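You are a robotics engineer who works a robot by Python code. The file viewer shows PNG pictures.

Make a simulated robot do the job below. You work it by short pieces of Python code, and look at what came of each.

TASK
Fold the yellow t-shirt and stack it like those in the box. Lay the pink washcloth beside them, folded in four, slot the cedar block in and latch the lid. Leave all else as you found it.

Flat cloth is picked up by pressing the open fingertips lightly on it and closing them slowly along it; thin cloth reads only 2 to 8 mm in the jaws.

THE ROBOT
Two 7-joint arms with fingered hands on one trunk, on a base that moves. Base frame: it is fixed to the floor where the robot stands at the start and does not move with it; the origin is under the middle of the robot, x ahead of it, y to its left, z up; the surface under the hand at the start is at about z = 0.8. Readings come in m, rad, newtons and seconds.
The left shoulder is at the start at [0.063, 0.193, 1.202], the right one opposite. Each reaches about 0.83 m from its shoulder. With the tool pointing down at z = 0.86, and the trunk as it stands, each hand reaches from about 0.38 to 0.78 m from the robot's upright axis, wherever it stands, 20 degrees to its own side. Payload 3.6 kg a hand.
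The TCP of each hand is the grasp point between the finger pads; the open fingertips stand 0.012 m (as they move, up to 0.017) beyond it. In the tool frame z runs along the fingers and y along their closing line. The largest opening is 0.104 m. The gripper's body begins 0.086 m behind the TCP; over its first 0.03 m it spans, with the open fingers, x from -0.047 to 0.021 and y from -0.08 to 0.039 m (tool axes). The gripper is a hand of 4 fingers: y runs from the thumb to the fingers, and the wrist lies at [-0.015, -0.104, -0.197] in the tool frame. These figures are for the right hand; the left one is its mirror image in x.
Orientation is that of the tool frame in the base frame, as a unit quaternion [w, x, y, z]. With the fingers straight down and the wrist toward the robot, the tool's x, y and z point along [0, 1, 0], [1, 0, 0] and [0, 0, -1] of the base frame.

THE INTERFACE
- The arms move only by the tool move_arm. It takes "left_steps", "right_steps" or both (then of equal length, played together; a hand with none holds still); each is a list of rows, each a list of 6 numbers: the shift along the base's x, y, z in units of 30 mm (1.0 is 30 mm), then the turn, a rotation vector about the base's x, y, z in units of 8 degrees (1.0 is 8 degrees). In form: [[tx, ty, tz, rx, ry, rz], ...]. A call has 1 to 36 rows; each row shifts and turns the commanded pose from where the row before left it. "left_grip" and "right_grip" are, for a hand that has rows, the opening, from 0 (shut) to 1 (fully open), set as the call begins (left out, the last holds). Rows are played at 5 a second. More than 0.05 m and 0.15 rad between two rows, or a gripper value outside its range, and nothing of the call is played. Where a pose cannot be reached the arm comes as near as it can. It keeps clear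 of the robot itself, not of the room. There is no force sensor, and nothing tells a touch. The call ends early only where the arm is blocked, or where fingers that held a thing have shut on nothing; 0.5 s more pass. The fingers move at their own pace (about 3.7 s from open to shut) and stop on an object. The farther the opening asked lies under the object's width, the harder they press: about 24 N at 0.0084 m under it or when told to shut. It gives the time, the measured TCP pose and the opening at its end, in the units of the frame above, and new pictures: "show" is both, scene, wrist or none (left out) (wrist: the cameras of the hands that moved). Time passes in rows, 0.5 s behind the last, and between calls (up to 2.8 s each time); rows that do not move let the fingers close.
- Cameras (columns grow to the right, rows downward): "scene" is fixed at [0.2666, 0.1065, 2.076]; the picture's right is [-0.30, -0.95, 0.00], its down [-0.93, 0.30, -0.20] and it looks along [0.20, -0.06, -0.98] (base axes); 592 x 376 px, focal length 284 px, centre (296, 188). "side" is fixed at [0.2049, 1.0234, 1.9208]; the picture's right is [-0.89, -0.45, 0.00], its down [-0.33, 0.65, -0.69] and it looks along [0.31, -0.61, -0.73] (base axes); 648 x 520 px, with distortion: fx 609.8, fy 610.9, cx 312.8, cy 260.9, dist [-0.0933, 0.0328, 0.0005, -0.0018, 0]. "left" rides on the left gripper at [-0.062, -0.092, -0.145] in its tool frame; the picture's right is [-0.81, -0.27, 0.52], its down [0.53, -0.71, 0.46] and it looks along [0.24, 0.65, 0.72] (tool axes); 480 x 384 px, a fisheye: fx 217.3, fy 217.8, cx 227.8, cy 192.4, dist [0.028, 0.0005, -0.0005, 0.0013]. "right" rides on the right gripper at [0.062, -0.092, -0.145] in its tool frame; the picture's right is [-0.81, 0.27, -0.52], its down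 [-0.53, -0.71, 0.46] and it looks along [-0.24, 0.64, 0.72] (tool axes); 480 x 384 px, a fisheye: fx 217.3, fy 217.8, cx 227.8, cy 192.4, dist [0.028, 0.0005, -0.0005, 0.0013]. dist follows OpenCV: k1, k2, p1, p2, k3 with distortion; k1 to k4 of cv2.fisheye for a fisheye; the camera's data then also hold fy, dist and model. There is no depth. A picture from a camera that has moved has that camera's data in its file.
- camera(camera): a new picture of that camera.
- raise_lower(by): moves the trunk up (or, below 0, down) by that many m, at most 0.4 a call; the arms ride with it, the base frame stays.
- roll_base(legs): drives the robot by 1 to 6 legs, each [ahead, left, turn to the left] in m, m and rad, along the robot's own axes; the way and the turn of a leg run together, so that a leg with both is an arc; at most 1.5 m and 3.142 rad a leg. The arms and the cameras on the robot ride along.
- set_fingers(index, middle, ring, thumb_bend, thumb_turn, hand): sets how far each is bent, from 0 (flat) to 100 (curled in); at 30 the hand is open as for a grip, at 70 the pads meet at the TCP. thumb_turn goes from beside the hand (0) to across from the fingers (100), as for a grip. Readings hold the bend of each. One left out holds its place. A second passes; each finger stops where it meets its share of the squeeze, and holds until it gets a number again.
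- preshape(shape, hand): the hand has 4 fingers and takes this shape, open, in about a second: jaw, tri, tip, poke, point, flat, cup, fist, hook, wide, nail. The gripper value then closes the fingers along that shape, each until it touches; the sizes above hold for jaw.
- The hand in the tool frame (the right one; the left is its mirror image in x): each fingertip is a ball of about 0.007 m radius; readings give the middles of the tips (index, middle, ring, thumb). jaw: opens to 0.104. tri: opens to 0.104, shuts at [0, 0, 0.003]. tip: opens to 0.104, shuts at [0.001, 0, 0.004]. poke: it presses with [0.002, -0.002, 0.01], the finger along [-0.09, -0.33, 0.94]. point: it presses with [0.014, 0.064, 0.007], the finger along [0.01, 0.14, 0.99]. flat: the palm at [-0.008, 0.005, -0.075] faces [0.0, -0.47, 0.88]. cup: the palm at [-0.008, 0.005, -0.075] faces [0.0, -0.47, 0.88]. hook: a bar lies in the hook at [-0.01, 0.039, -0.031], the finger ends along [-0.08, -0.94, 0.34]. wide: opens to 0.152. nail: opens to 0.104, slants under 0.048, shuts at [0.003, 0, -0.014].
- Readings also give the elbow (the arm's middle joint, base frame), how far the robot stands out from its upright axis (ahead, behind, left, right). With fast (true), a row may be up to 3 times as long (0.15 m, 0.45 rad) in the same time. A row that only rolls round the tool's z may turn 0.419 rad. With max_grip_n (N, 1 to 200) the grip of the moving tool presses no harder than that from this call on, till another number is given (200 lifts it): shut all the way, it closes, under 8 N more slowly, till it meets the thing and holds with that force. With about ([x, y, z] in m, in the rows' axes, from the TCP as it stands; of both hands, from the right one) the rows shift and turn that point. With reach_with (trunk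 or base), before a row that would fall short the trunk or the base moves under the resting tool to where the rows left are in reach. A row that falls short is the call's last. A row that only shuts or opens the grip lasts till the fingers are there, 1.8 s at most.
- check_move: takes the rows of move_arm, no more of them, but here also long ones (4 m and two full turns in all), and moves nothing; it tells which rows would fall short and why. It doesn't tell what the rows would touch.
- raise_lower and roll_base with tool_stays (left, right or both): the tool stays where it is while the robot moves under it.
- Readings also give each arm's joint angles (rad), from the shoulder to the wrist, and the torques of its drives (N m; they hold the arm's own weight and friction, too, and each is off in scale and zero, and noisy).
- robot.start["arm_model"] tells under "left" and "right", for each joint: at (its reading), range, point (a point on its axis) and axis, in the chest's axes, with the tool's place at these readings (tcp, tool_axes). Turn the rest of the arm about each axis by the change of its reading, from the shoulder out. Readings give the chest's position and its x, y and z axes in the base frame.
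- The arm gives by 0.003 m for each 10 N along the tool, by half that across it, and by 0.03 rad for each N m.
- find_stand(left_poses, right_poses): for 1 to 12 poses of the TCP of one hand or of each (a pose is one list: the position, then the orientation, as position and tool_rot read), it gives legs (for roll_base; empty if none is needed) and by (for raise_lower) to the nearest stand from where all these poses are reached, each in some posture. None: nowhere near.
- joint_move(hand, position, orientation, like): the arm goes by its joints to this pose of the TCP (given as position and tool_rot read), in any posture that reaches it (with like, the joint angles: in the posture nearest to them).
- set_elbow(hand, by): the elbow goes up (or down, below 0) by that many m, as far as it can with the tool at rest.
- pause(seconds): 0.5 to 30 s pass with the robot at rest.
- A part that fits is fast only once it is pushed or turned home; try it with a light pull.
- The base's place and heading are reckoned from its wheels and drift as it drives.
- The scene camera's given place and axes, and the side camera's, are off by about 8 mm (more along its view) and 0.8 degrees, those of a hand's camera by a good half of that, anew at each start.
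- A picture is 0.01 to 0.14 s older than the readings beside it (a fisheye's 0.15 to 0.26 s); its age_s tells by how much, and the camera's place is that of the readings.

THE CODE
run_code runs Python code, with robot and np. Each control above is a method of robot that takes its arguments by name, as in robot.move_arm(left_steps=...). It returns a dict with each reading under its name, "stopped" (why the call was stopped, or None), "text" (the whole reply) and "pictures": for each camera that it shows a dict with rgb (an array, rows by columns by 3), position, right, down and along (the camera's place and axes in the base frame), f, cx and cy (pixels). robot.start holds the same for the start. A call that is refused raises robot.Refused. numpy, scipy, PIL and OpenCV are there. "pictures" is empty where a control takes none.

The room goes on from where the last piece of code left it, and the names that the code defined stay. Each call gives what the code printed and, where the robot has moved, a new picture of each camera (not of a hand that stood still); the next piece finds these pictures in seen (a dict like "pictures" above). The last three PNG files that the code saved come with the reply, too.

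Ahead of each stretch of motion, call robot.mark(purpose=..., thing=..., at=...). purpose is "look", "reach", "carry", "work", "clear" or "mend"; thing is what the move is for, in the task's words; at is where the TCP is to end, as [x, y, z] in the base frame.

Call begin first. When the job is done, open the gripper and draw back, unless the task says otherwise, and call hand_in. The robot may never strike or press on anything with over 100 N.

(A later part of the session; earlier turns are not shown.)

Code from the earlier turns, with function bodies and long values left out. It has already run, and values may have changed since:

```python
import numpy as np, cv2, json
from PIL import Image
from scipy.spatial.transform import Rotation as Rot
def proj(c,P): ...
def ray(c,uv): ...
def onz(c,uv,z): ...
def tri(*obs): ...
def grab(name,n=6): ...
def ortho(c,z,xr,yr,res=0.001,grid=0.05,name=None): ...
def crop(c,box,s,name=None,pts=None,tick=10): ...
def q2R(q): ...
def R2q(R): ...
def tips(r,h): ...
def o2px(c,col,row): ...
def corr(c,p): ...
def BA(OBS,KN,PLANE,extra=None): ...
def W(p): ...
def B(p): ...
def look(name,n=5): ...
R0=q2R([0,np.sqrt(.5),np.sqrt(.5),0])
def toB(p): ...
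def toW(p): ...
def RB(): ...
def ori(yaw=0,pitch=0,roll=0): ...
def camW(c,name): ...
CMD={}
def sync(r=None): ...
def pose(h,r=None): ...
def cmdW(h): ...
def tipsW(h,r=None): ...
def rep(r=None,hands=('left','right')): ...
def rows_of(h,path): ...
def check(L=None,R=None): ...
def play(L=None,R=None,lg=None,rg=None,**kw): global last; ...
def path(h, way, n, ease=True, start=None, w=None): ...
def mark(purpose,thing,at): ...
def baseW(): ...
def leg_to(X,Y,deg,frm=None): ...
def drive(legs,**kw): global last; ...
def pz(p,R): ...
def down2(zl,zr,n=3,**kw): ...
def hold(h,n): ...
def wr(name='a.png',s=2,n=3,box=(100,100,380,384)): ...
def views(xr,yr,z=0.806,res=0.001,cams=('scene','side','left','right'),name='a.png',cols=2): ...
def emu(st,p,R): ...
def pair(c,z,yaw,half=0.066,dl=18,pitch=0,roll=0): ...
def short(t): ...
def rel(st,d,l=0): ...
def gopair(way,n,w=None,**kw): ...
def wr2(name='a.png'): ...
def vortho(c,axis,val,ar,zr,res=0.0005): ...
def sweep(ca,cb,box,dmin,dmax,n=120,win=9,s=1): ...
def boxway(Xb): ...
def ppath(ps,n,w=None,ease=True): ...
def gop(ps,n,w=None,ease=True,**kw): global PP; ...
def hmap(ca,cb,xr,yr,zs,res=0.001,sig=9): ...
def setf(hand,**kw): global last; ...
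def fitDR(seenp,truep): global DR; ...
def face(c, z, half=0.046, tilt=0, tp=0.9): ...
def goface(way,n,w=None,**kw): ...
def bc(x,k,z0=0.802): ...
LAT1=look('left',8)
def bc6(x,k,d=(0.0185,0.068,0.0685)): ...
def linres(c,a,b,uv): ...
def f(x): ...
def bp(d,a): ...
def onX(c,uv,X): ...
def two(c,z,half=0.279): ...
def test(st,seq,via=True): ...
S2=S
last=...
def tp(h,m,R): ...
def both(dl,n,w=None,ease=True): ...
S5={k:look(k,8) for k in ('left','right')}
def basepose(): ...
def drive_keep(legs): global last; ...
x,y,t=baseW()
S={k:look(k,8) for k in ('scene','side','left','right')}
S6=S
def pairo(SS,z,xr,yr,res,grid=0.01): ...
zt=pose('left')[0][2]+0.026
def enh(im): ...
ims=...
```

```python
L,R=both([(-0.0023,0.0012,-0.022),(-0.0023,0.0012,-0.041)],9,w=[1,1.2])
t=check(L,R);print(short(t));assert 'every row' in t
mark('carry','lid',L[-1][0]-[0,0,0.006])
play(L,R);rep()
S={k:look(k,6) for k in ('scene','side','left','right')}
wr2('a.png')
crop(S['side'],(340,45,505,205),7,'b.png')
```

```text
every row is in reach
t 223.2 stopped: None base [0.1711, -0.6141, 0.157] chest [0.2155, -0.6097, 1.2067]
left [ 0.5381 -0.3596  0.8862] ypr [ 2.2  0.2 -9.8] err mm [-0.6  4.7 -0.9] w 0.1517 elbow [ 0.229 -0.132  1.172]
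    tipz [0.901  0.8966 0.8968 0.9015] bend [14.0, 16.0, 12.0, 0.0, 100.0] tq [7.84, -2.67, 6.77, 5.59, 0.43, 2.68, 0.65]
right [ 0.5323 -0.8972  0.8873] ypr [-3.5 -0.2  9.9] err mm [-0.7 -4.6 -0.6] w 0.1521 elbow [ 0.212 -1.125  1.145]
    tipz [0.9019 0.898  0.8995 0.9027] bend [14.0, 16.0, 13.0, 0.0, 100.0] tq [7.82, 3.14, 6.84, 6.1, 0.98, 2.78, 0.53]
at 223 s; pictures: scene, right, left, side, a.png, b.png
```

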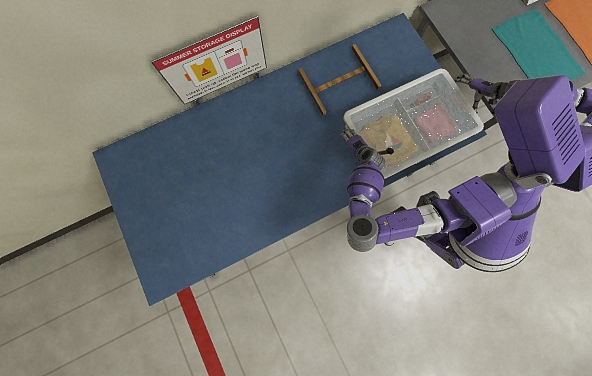

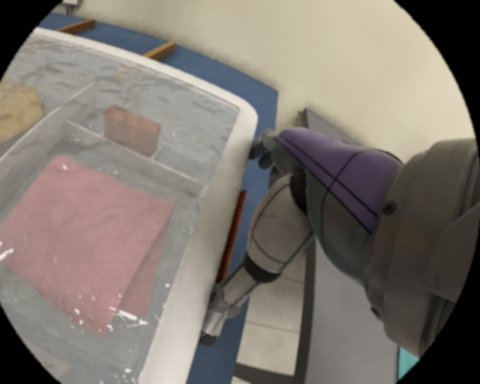

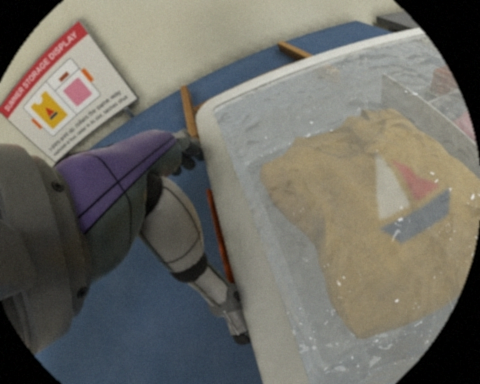

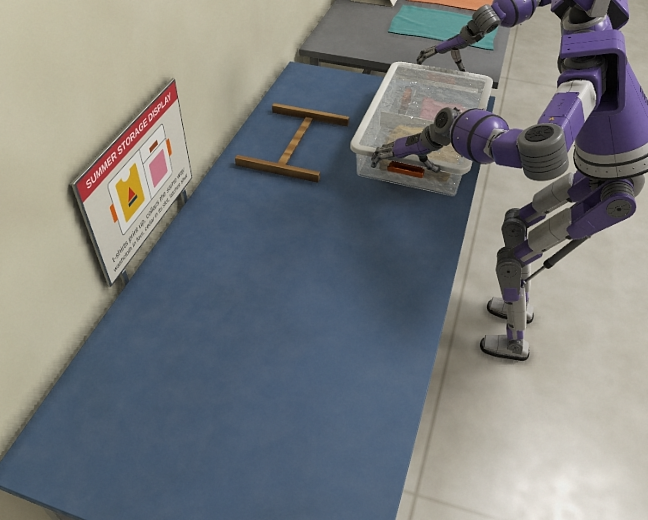

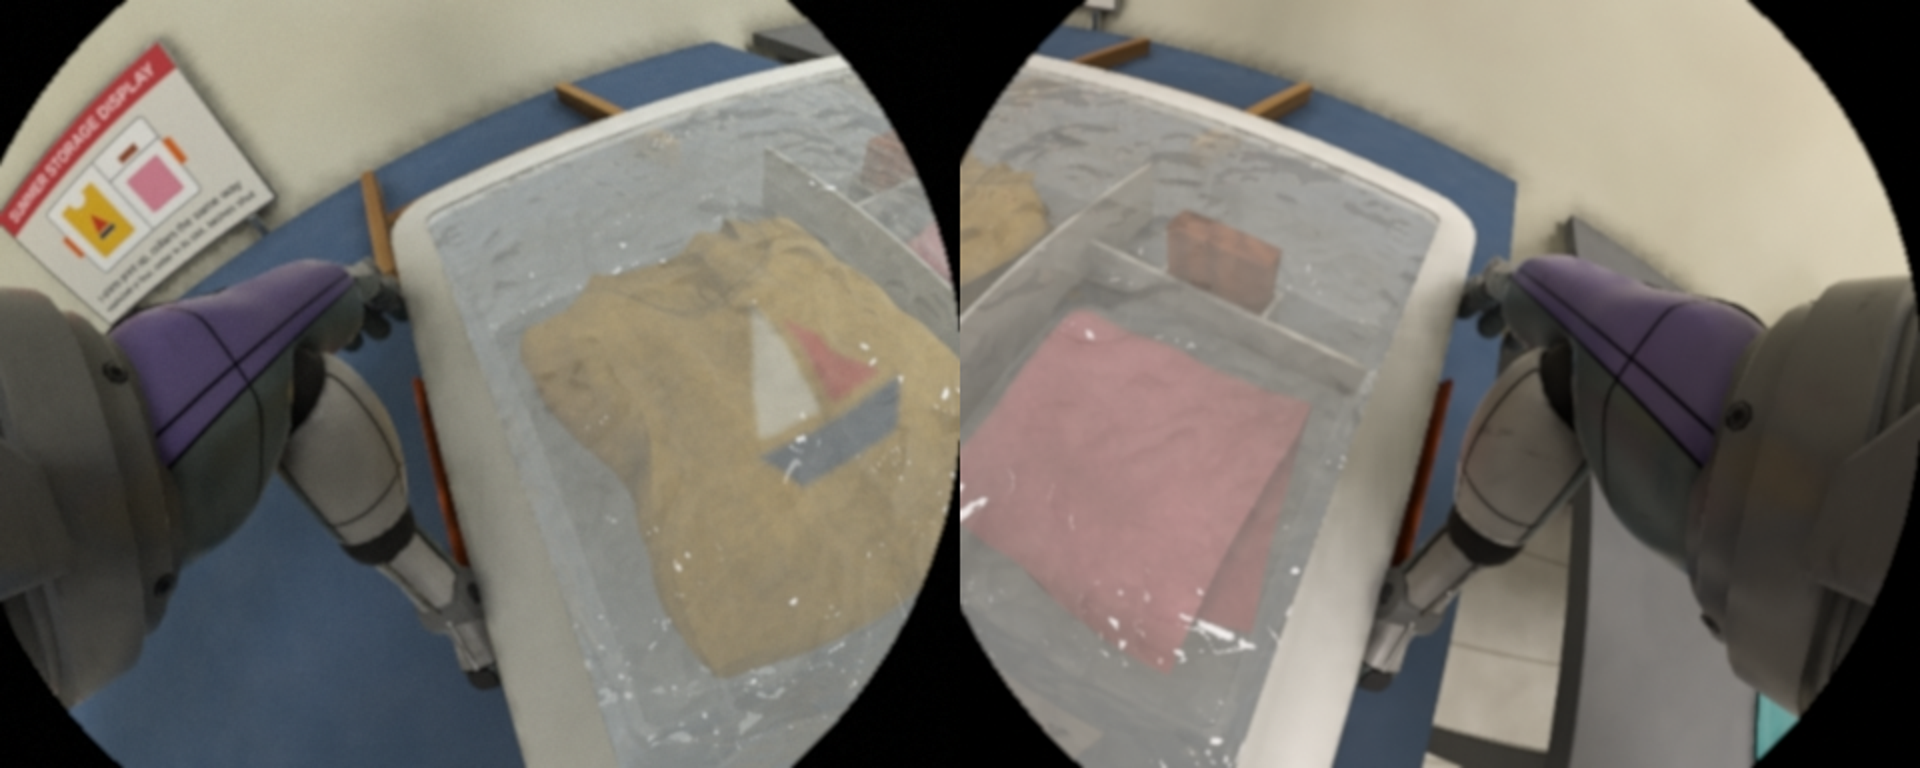

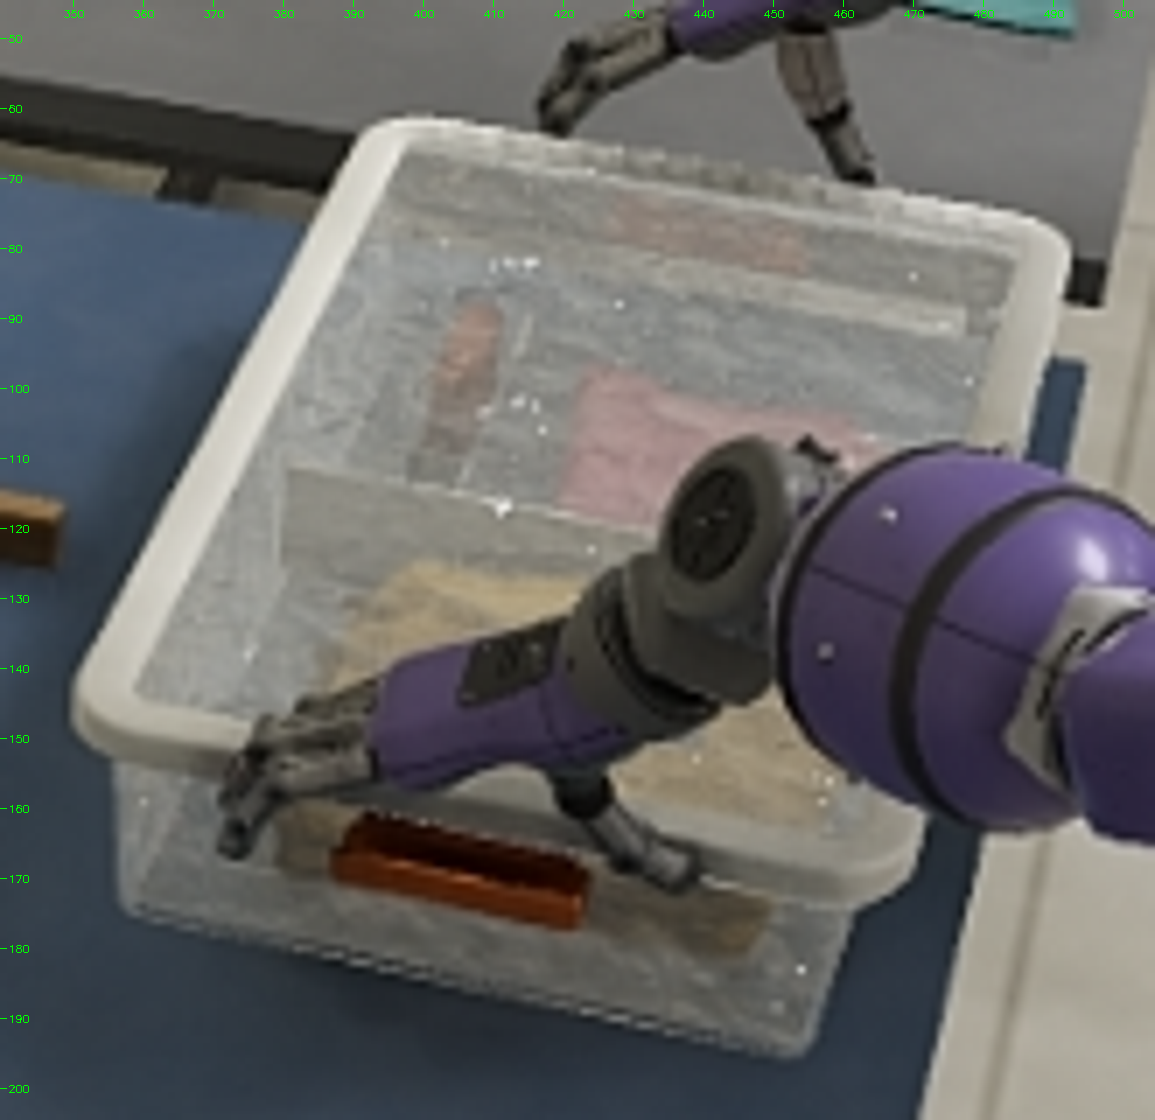

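```python
L,R=both([(0,0,-0.009)],3)
mark('carry','lid',L[-1][0])
play(L,R);rep()
S={k:look(k,6) for k in ('scene','side','left','right')}
wr2('a.png')
```

```text
t 224.2 stopped: None base [0.1711, -0.6141, 0.157] chest [0.2145, -0.6097, 1.2068]
left [ 0.5381 -0.3598  0.8809] ypr [  2.    0.1 -10. ] err mm [-0.6  4.5  2.8] w 0.1521 elbow [ 0.23  -0.133  1.17 ]
    tipz [0.8976 0.8915 0.8916 0.8966] bend [13.0, 16.0, 12.0, 0.0, 100.0] tq [5.35, -3.51, 3.86, 5.21, 0.93, 2.17, 0.46]
right [ 0.532  -0.8975  0.8816] ypr [-3.3 -0.  10.1] err mm [-1.1 -4.8  2.7] w 0.1517 elbow [ 0.213 -1.124  1.143]
    tipz [0.8969 0.892  0.8935 0.8985] bend [13.0, 16.0, 13.0, 0.0, 100.0] tq [6.06, 1.73, 4.64, 5.23, 1.16, 2.03, 0.41]
at 224 s; pictures: scene, right, left, side, a.png
```

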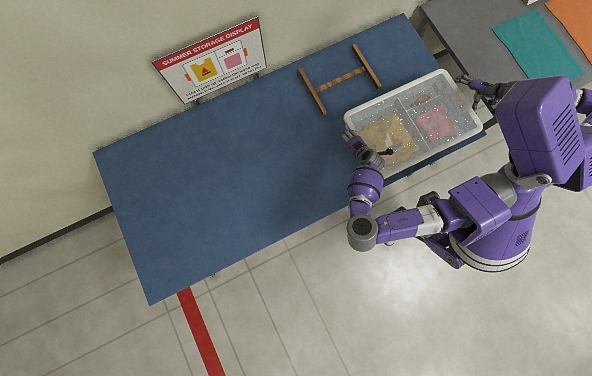

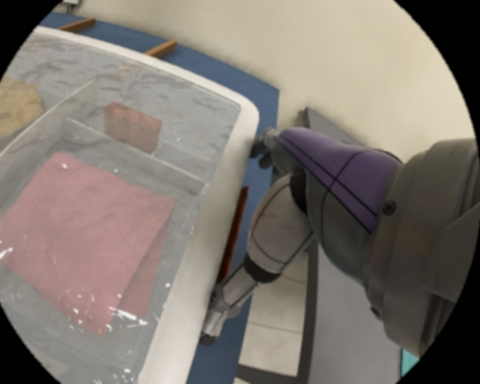

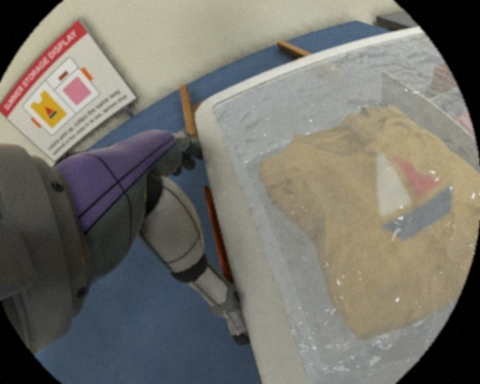

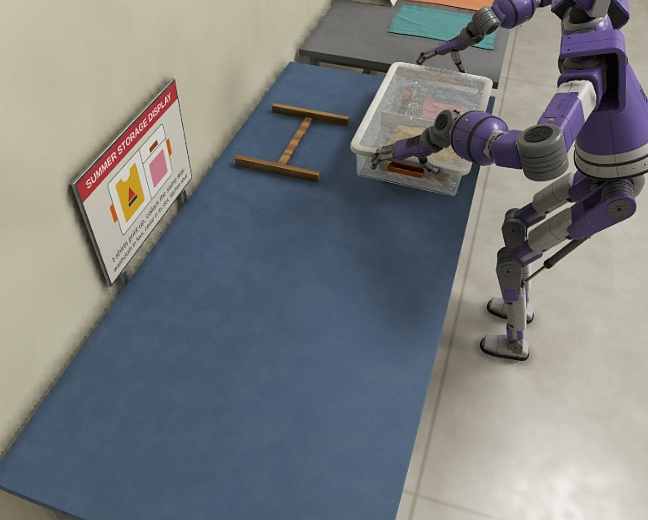

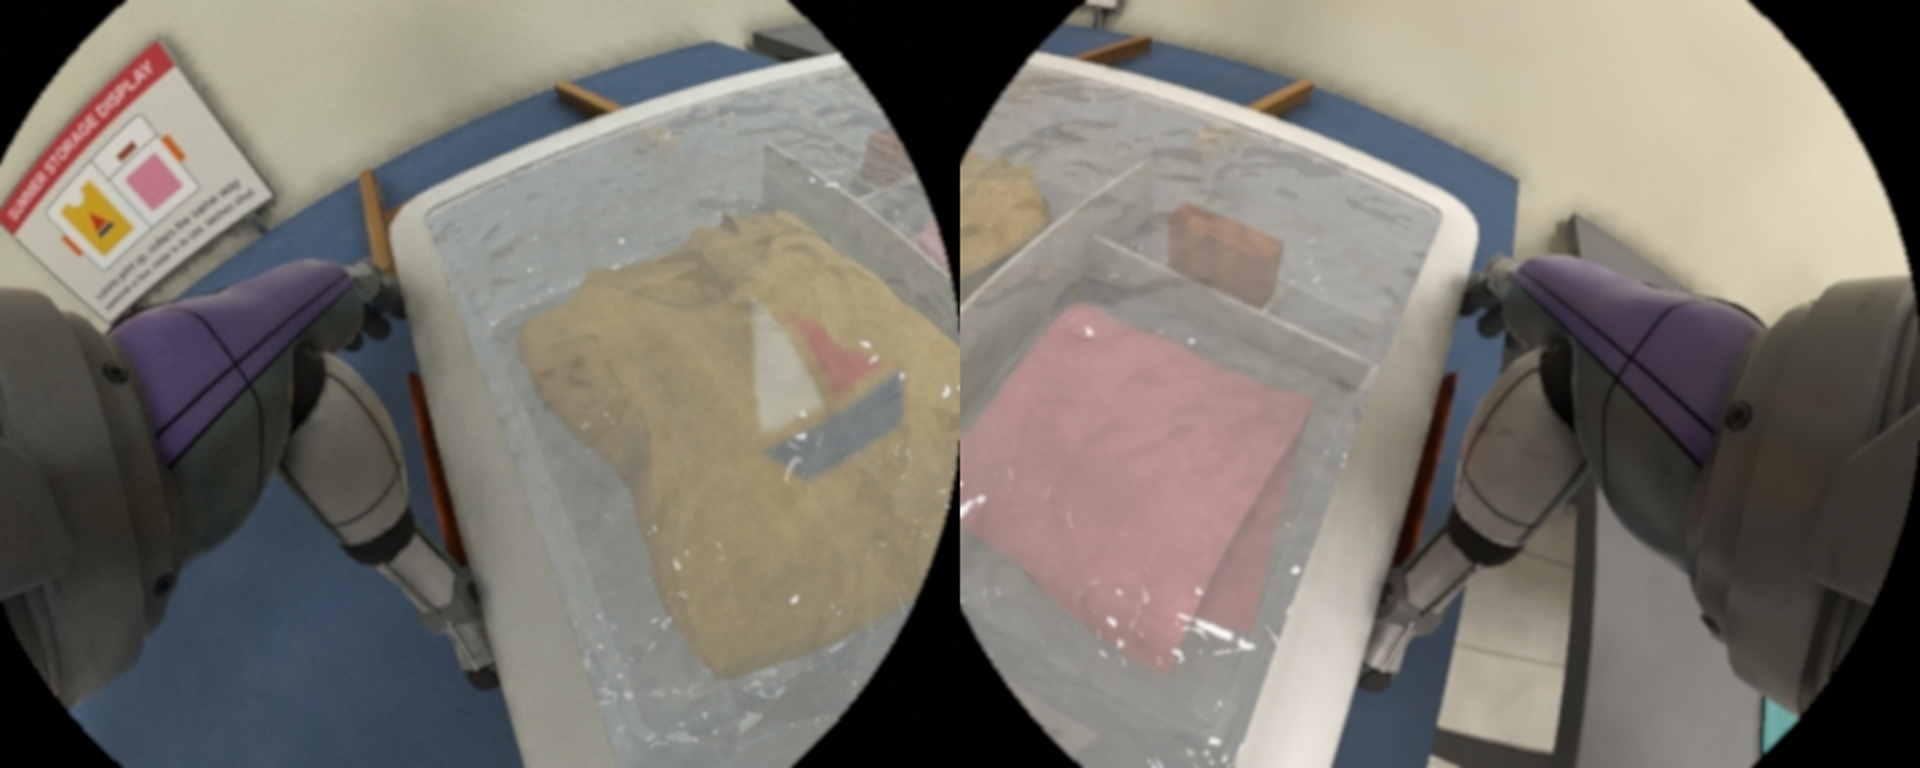

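```python
S7=S
yawb=-0.6
Qb=Rot.from_euler('z',yawb,degrees=True)
END={'left':np.array([0.538,-0.365,0]),'right':np.array([0.5325,-0.893,0])};SG={'left':1,'right':-1}
def HR(h,phi,tw=4.5): return Qb*ori(0,0,-SG[h]*phi)*Rot.from_euler('z',-SG[h]*tw,degrees=True)
TN={'left':np.array([-0.003,0,0.003]),'right':np.array([0.003,0,0.003])}
def at(h,u,z,phi=50):
    R=HR(h,phi);m=END[h]+Qb.apply([0,SG[h]*u,0])+[0,0,z];return (m-R.apply(TN[h]),R)
for h in SG:
    p,R=at(h,0.05,0.86);s=-SG[h]
    print(h,p+R.apply([[0.006*s,0.032,0.003],[0,-0.032,0.003],[-0.028*s,0.032,0]]))
P={}
for h in SG:
    p,R=cmdW(h)
    P[h]=[(p+[0,SG[h]*0.005,0.003],R)]
    P[h]+=path(h,[(p+[0,SG[h]*0.03,0.002],ori(SG[h]*3,0,-SG[h]*16)),at(h,0.048,0.862)],12,start=P[h][0],w=[1,2.5])
t=check(P['left'],P['right']);print(short(t))
Q={h:P[h]+[at(h,0.012,0.853),at(h,0.02,0.885),at(h,0.008,0.905)] for h in SG}
print(short(check(Q['left'],Q['right'])))
for h in SG: print(np.array([np.r_[p,(R*R0.inv()).as_euler('ZYX',degrees=True)] for p,R in P[h]]).round(3))
```

```text
left [[ 0.5707 -0.3156  0.8604]
 [ 0.5064 -0.3144  0.8596]
 [ 0.5682 -0.2915  0.8363]]
right [[ 0.5641 -0.943   0.8604]
 [ 0.4998 -0.943   0.8596]
 [ 0.5612 -0.9671  0.8363]]
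every row is in reach
every row is in reach
[[  0.539  -0.359   0.881   2.427   0.    -10.   ]
 [  0.539  -0.355   0.881   2.527  -0.053 -10.616]
 [  0.539  -0.348   0.881   2.68   -0.097 -11.756]
 [  0.539  -0.341   0.881   2.854  -0.091 -13.529]
 [  0.539  -0.334   0.88    2.999  -0.001 -15.985]
 [  0.539  -0.329   0.879   3.099   0.203 -19.201]
 [  0.539  -0.325   0.877   3.166   0.542 -23.227]
 [  0.539  -0.32    0.875   3.172   1.006 -27.926]
 [  0.539  -0.317   0.872   3.098   1.557 -33.05 ]
 [  0.538  -0.315   0.869   2.938   2.141 -38.255]
 [  0.538  -0.313   0.866   2.717   2.691 -43.117]
 [  0.538  -0.313   0.863   2.481   3.144 -47.165]
 [  0.538  -0.313   0.862   2.296   3.446 -49.913]]
[[ 0.533 -0.898  0.882 -3.573  0.    10.   ]
 [ 0.533 -0.902  0.882 -3.44  -0.044 10.616]
 [ 0.533 -0.909  0.882 -3.259 -0.088 11.756]
 [ 0.533 -0.916  0.881 -3.085 -0.091 13.53 ]
 [ 0.533 -0.923  0.881 -3.    -0.001 15.985]
 [ 0.533 -0.928  0.88  -3.009  0.205 19.2  ]
 [ 0.533 -0.933  0.878 -3.058  0.513 23.229]
 [ 0.533 -0.937  0.876 -3.141  0.928 27.933]
 [ 0.533 -0.941  0.872 -3.243  1.436 33.062]
 [ 0.532 -0.943  0.869 -3.343  2.005 38.268]
 [ 0.532 -0.945  0.866 -3.422  2.581 43.128]
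 [ 0.532 -0.945  0.863 -3.473  3.088 47.17 ]
 [ 0.532 -0.945  0.862 -3.496  3.446 49.913]]
at 224 s; pictures: scene, side
```

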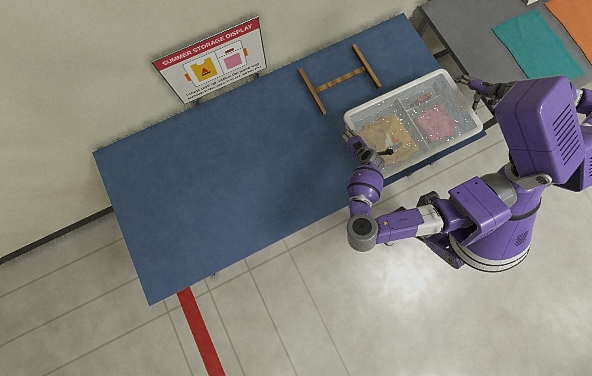

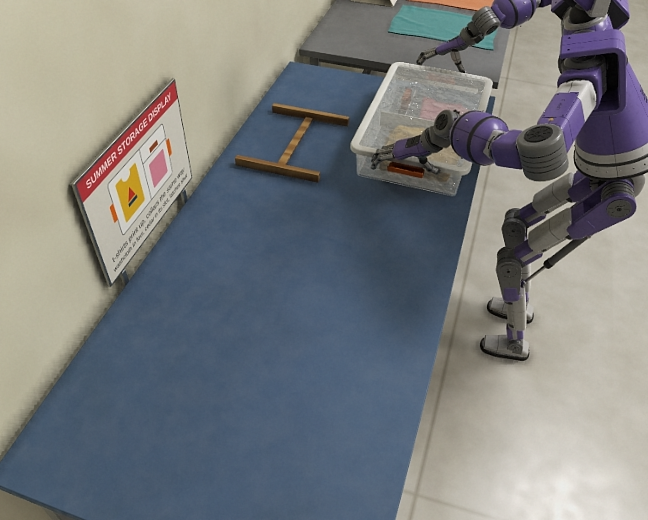

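```python
mark('reach','latches',P['left'][-1][0])
play(P['left'],P['right'],lg=0.36,rg=0.36);rep()
for h in('left','right'): print(h,last[h+'_fingertips'],tipsW(h).round(4))
S={k:look(k,8) for k in ('scene','side','left','right')}
wr2('a.png')
crop(S['side'],(340,45,505,205),7,'b.png')
```

```text
t 227.3 stopped: None base [0.171, -0.6141, 0.157] chest [0.2151, -0.6096, 1.2067]
left [ 0.5376 -0.3125  0.8623] ypr [  2.    3.4 -49.8] err mm [-0.7  0.3  0.7] w 0.055 elbow [ 0.201 -0.13   1.153]
    tipz [0.8617 0.8499 0.8396 0.8616] bend [48.0, 49.0, 49.0, 49.0, 100.0] tq [7.17, 9.86, 5.78, 0.43, 0.15, 0.04, -0.04]
right [ 0.5302 -0.9446  0.8623] ypr [-3.8  3.4 50. ] err mm [-1.5  0.6  0.7] w 0.0542 elbow [ 0.188 -1.129  1.151]
    tipz [0.8617 0.8485 0.8399 0.862 ] bend [49.0, 49.0, 49.0, 50.0, 100.0] tq [6.35, 12.39, 6.57, 0.38, 0.39, -0.13, -0.12]
left [[-0.0064, 0.0355, 0.0052], [0.0108, 0.0334, 0.0035], [0.0272, 0.0352, -0.0002], [0.0002, -0.0343, 0.0039]] [[ 0.5734 -0.3193  0.8617]
 [ 0.5702 -0.307   0.8499]
 [ 0.5709 -0.2936  0.8396]
 [ 0.5034 -0.3165  0.8616]]
right [[0.0058, 0.035, 0.0046], [-0.0119, 0.0336, 0.0042], [-0.0265, 0.0348, 0.0001], [-0.0004, -0.0341, 0.0031]] [[ 0.5657 -0.9397  0.8617]
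 [ 0.5627 -0.9512  0.8485]
 [ 0.5626 -0.9638  0.8399]
 [ 0.4963 -0.9402  0.862 ]]
at 227 s; pictures: scene, right, left, side, a.png, b.png
```

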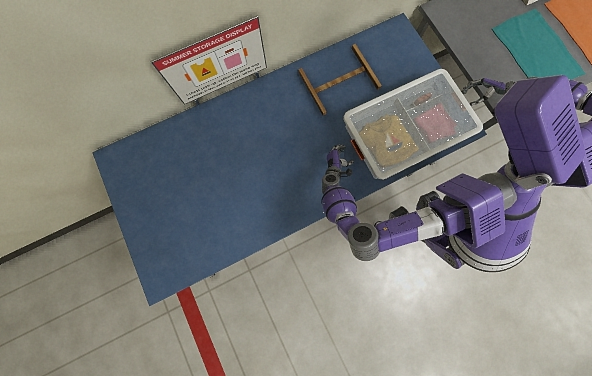

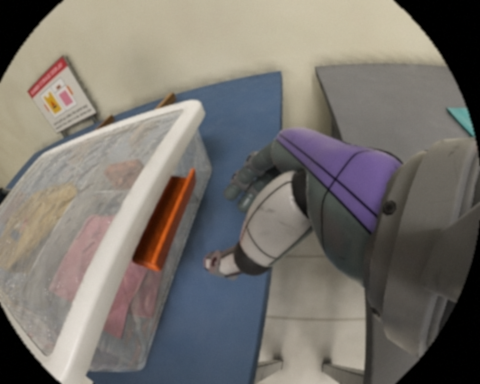

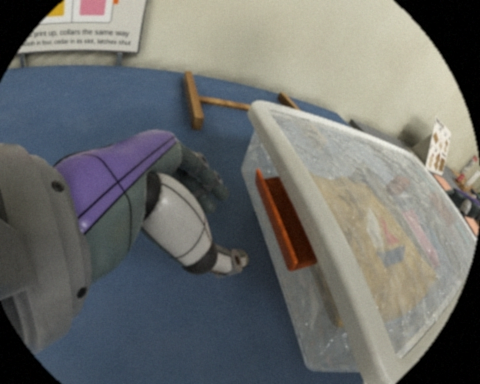

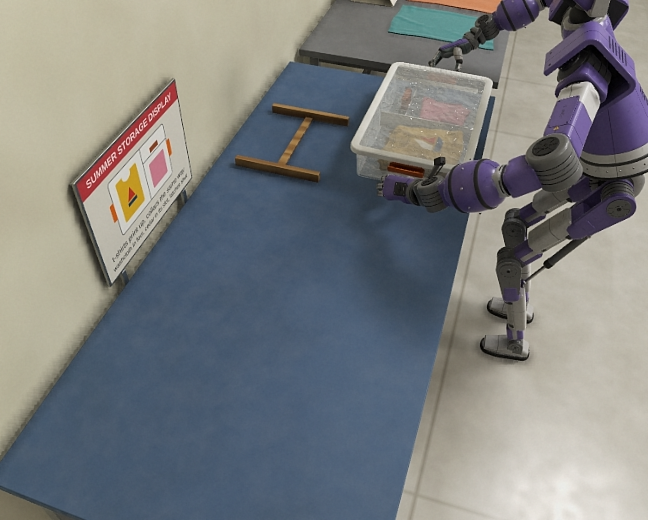

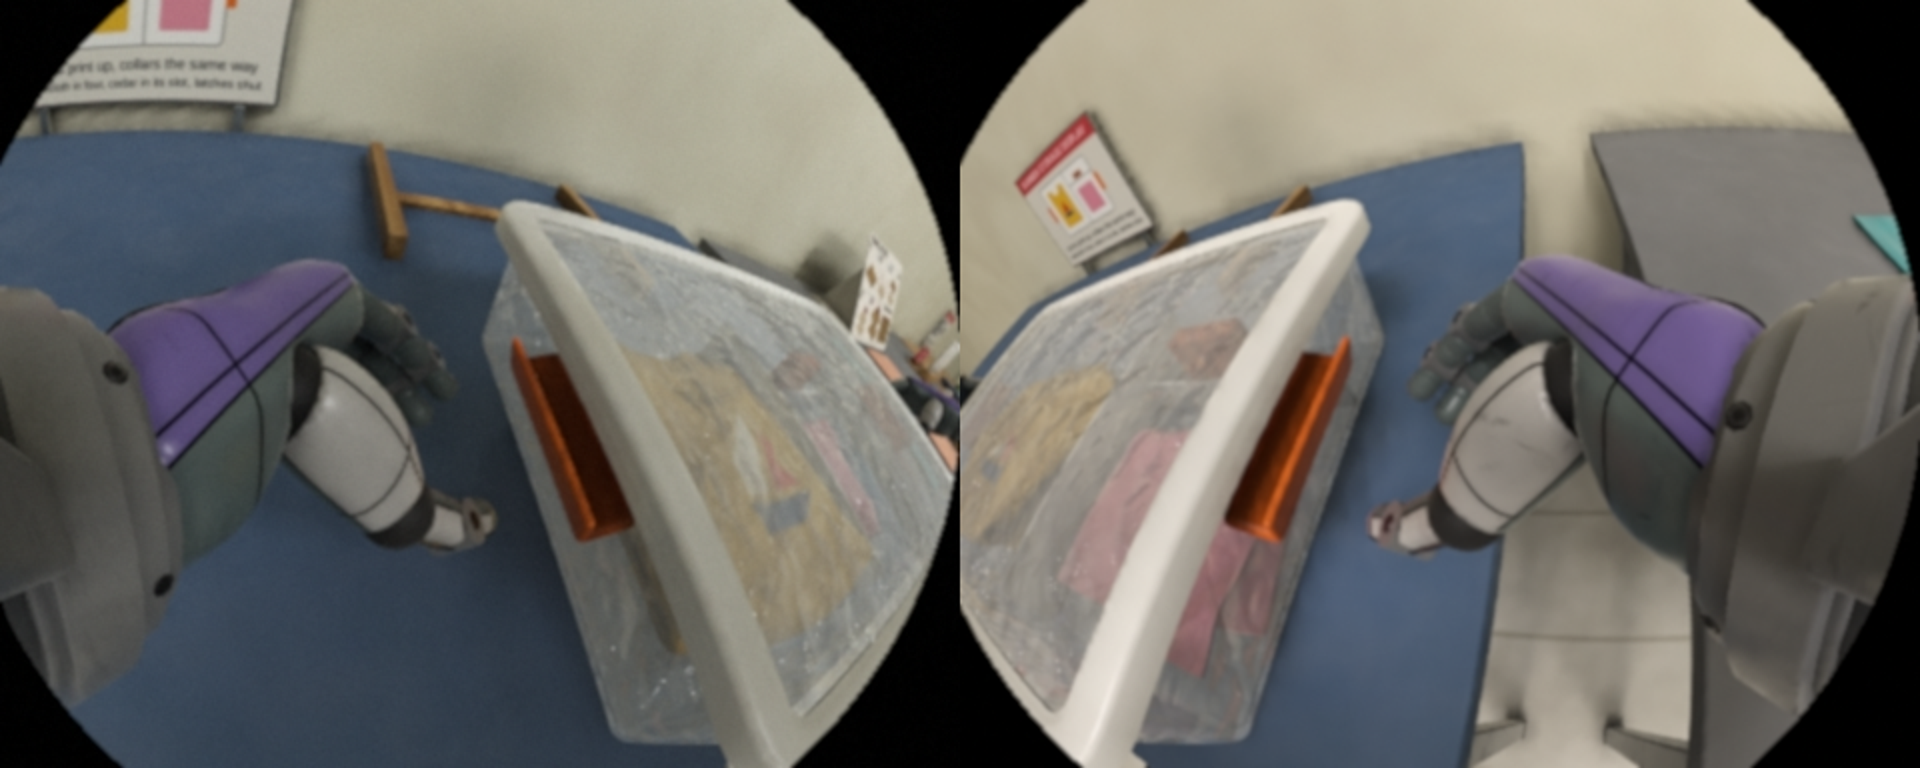

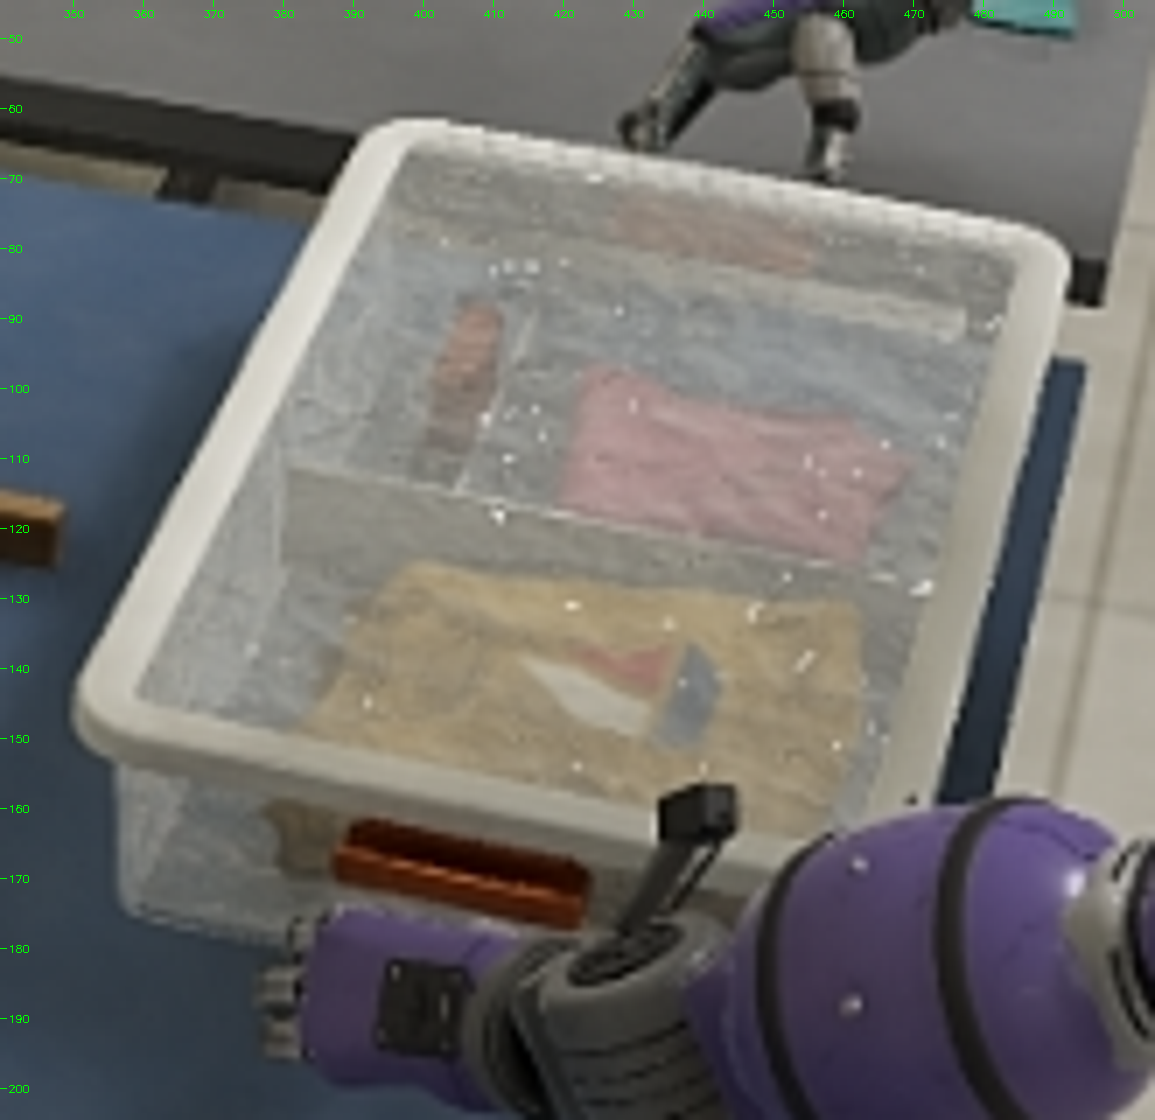

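```python
S8=S
def gam(c,g=0.6):
    d=dict(c);d['rgb']=(255*(c['rgb']/255.)**g).astype(np.uint8);return d
Image.fromarray(np.hstack([crop(gam(S8['left']),(240,155,330,280),8),crop(gam(S8['right']),(120,155,210,280),8)])).save('a.png')
Image.fromarray(np.hstack([crop(gam(S7['left']),(185,175,260,300),8),crop(gam(S7['right']),(195,175,270,300),8)])).save('b.png')
```

```text
at 227 s; pictures: a.png, b.png
```

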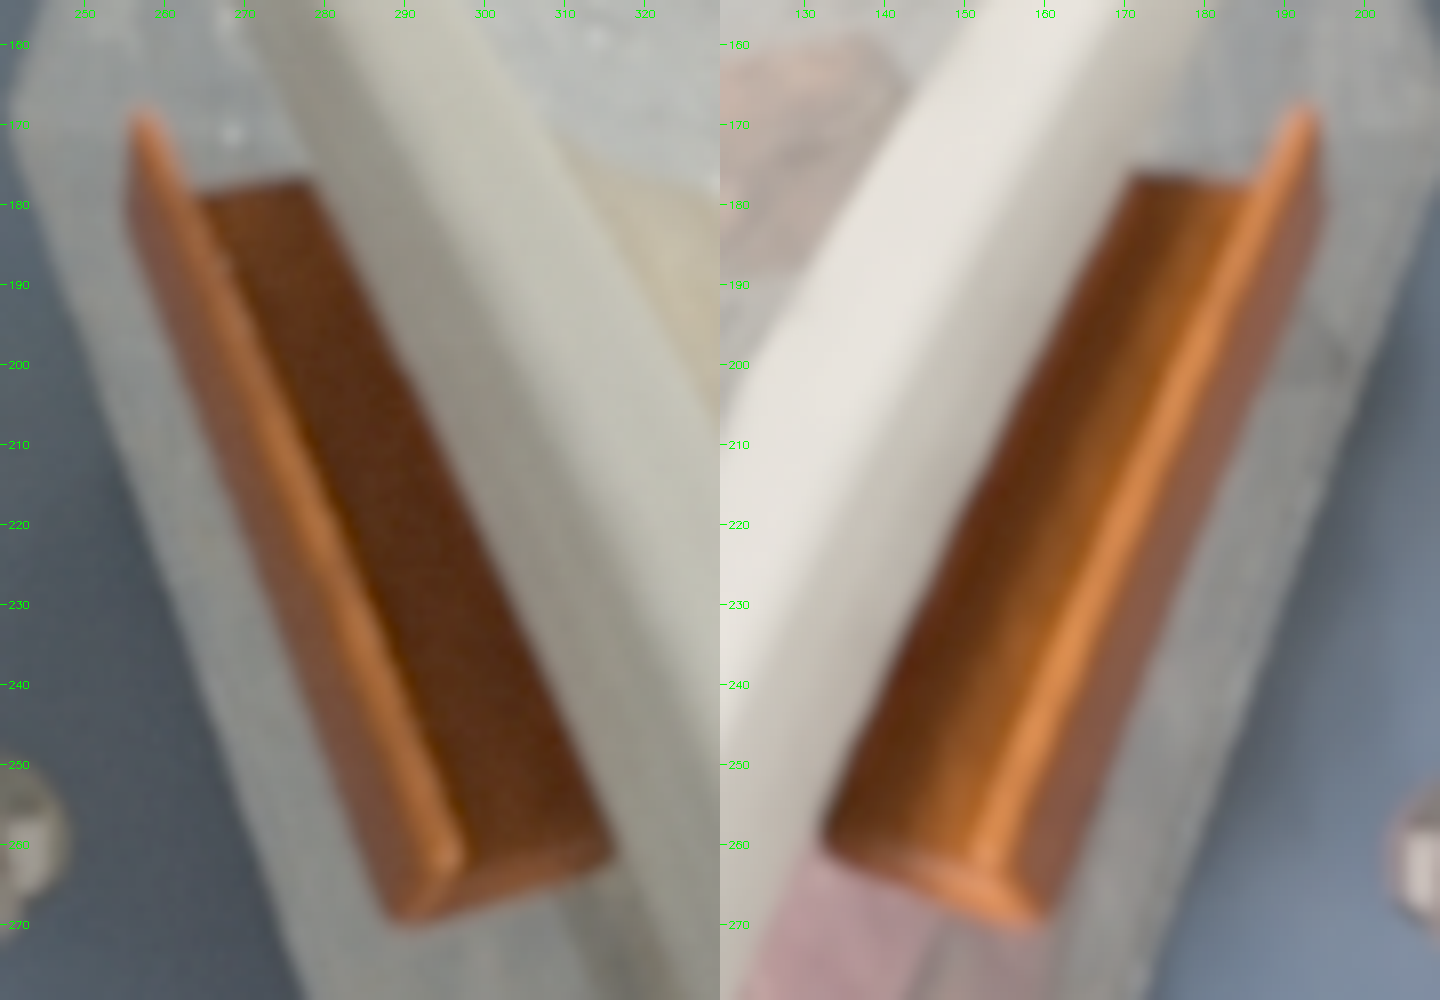

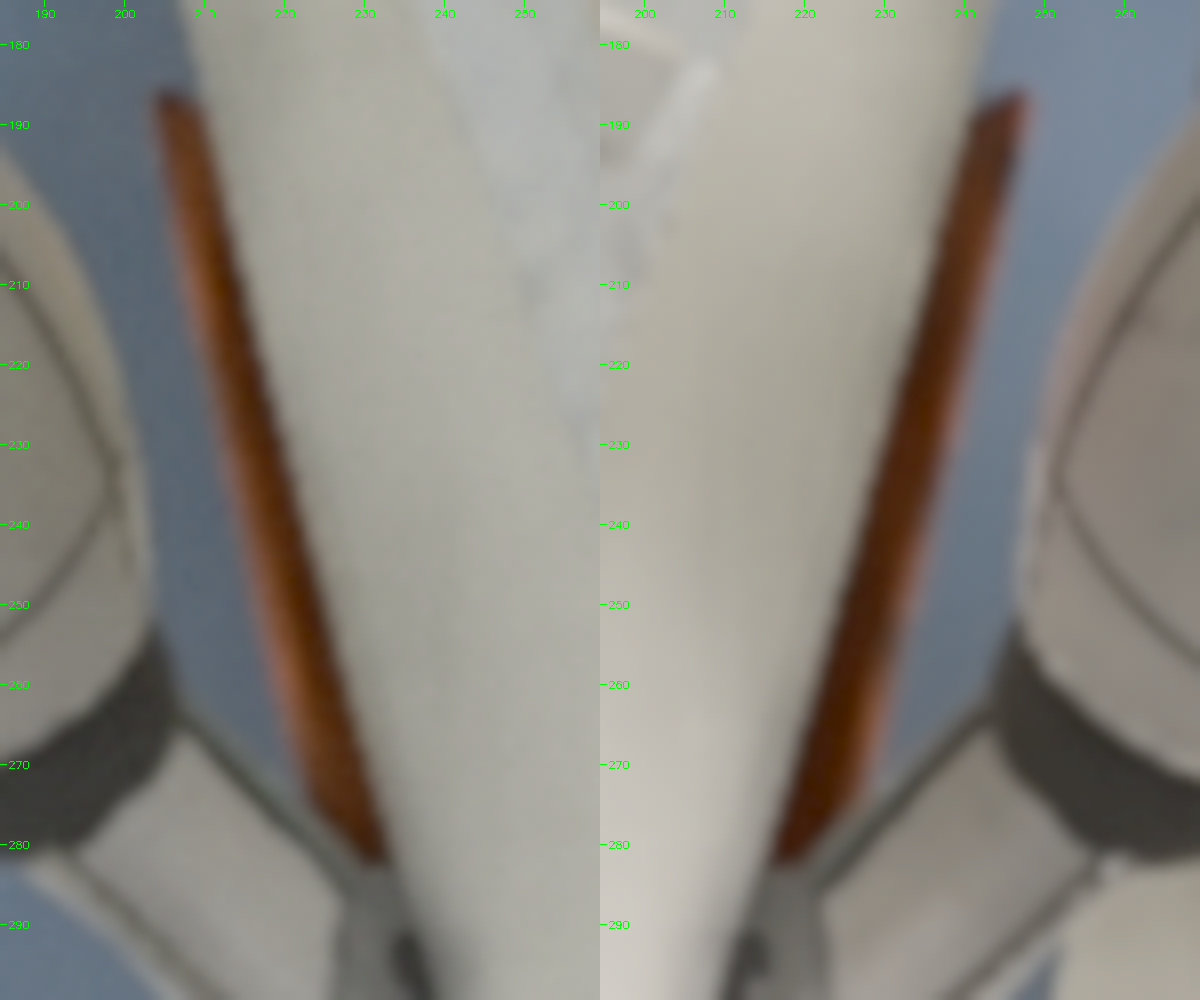

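```python
pl_=tri((S8['left'],(257.3,168.8)),(S7['left'],(205.3,186.5)));pr_=tri((S8['right'],(192.3,168)),(S7['right'],(246.7,186.3)))
print('hook tip far',pl_,pr_)
for h,p,uvs in (('left',pl_[0],[(295.5,261.5),(289.5,270.3),(316,261),(255.5,182),(277.5,177)]),('right',pr_[0],[(153.3,261),(159,270.3),(132,259.5),(194.5,182),(171,176.3)])):
    # near end: same Y,z as the far hook tip
    n=onz(S8[h],uvs[0],p[2]);print(h,'near hook tip',n.round(4))
    print('  outer corner near',onX(S8[h],uvs[1],n[0]),'inner end near',onX(S8[h],uvs[2],n[0]),'outer corner far',onX(S8[h],uvs[3],p[0]),'plate top at skirt far',onX(S8[h],uvs[4],p[0]))
ims=[vortho(gam(S8['left']),'X',0.489,(-0.40,-0.32),(0.84,0.93),0.0002),vortho(gam(S8['right']),'X',0.483,(-0.94,-0.86),(0.84,0.93),0.0002),vortho(gam(LAT1),'X',0.489,(-0.40,-0.32),(0.84,0.93),0.0002)]
Image.fromarray(np.hstack(ims)).save('a.png')
```

```text
hook tip far (array([ 0.5898, -0.3525,  0.8836]), [0.0011, 0.0011]) (array([ 0.5807, -0.9044,  0.8863]), [0.0014, 0.0014])
left near hook tip [ 0.492  -0.352   0.8836]
  outer corner near [ 0.492  -0.359   0.8641] inner end near [ 0.492  -0.3812  0.8749] outer corner far [ 0.5898 -0.3579  0.8665] plate top at skirt far [ 0.5898 -0.3809  0.8762]
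right near hook tip [ 0.4846 -0.9034  0.8863]
  outer corner near [ 0.4846 -0.8951  0.8665] inner end near [ 0.4846 -0.8766  0.8816] outer corner far [ 0.5807 -0.899   0.8691] plate top at skirt far [ 0.5807 -0.8755  0.8804]
at 227 s; pictures: a.png
```

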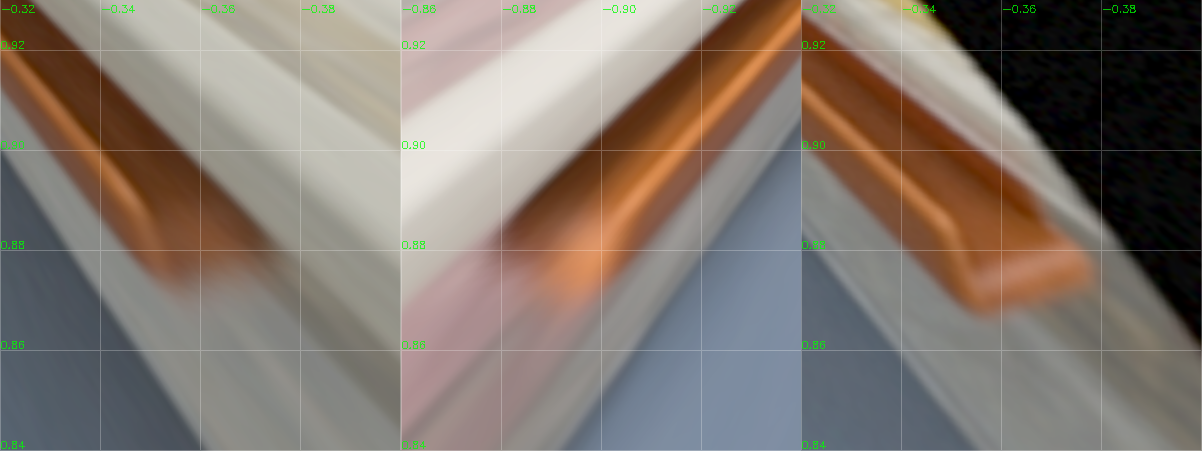

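```python
END['left'][0]=0.5395;TN['left'][2]=TN['right'][2]=0.004
arc=[(0.024,0.851),(0.006,0.851),(0.0045,0.858),(0.0115,0.868),(0.0145,0.881),(0.0160,0.893),(0.0135,0.903),(0.0095,0.905)]
P={h:path(h,[at(h,u,z) for u,z in arc],20,w=[3,2.5,1.5,2,2,2,2.5,2.5],ease=False) for h in SG}
t=check(P['left'],P['right']);print(short(t));assert 'every row' in t
mark('work','latches',P['left'][-1][0])
play(P['left'],P['right']);rep()
for h in('left','right'): print(h,tipsW(h).round(4)[[0,3]])
S={k:look(k,8) for k in ('scene','side','left','right')}
wr2('a.png')
crop(S['side'],(340,45,505,205),7,'b.png')
```

```text
every row is in reach
t 231.8 stopped: None base [0.1711, -0.6141, 0.157] chest [0.2157, -0.6096, 1.2068]
left [ 0.5398 -0.3425  0.9051] ypr [  2.9   3.3 -49.1] err mm [ 0.4  8.  -0.2] w 0.0546 elbow [ 0.188 -0.126  1.169]
    tipz [0.9042 0.8927 0.8827 0.9044] bend [49.0, 49.0, 49.0, 50.0, 100.0] tq [8.02, 5.07, 7.71, 8.21, 1.43, -1.72, 0.27]
right [ 0.5326 -0.9154  0.905 ] ypr [-4.3  3.4 49.3] err mm [ 0.5 -7.9 -0.3] w 0.0558 elbow [ 0.182 -1.132  1.175]
    tipz [0.9043 0.892  0.8828 0.9036] bend [49.0, 49.0, 49.0, 48.0, 100.0] tq [7.74, 5.74, 8.08, 8.83, 1.54, -1.98, 0.26]
left [[ 0.5745 -0.3473  0.9042]
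 [ 0.5045 -0.3444  0.9044]]
right [[ 0.5671 -0.9113  0.9043]
 [ 0.4964 -0.9117  0.9036]]
at 232 s; pictures: scene, right, left, side, a.png, b.png
```

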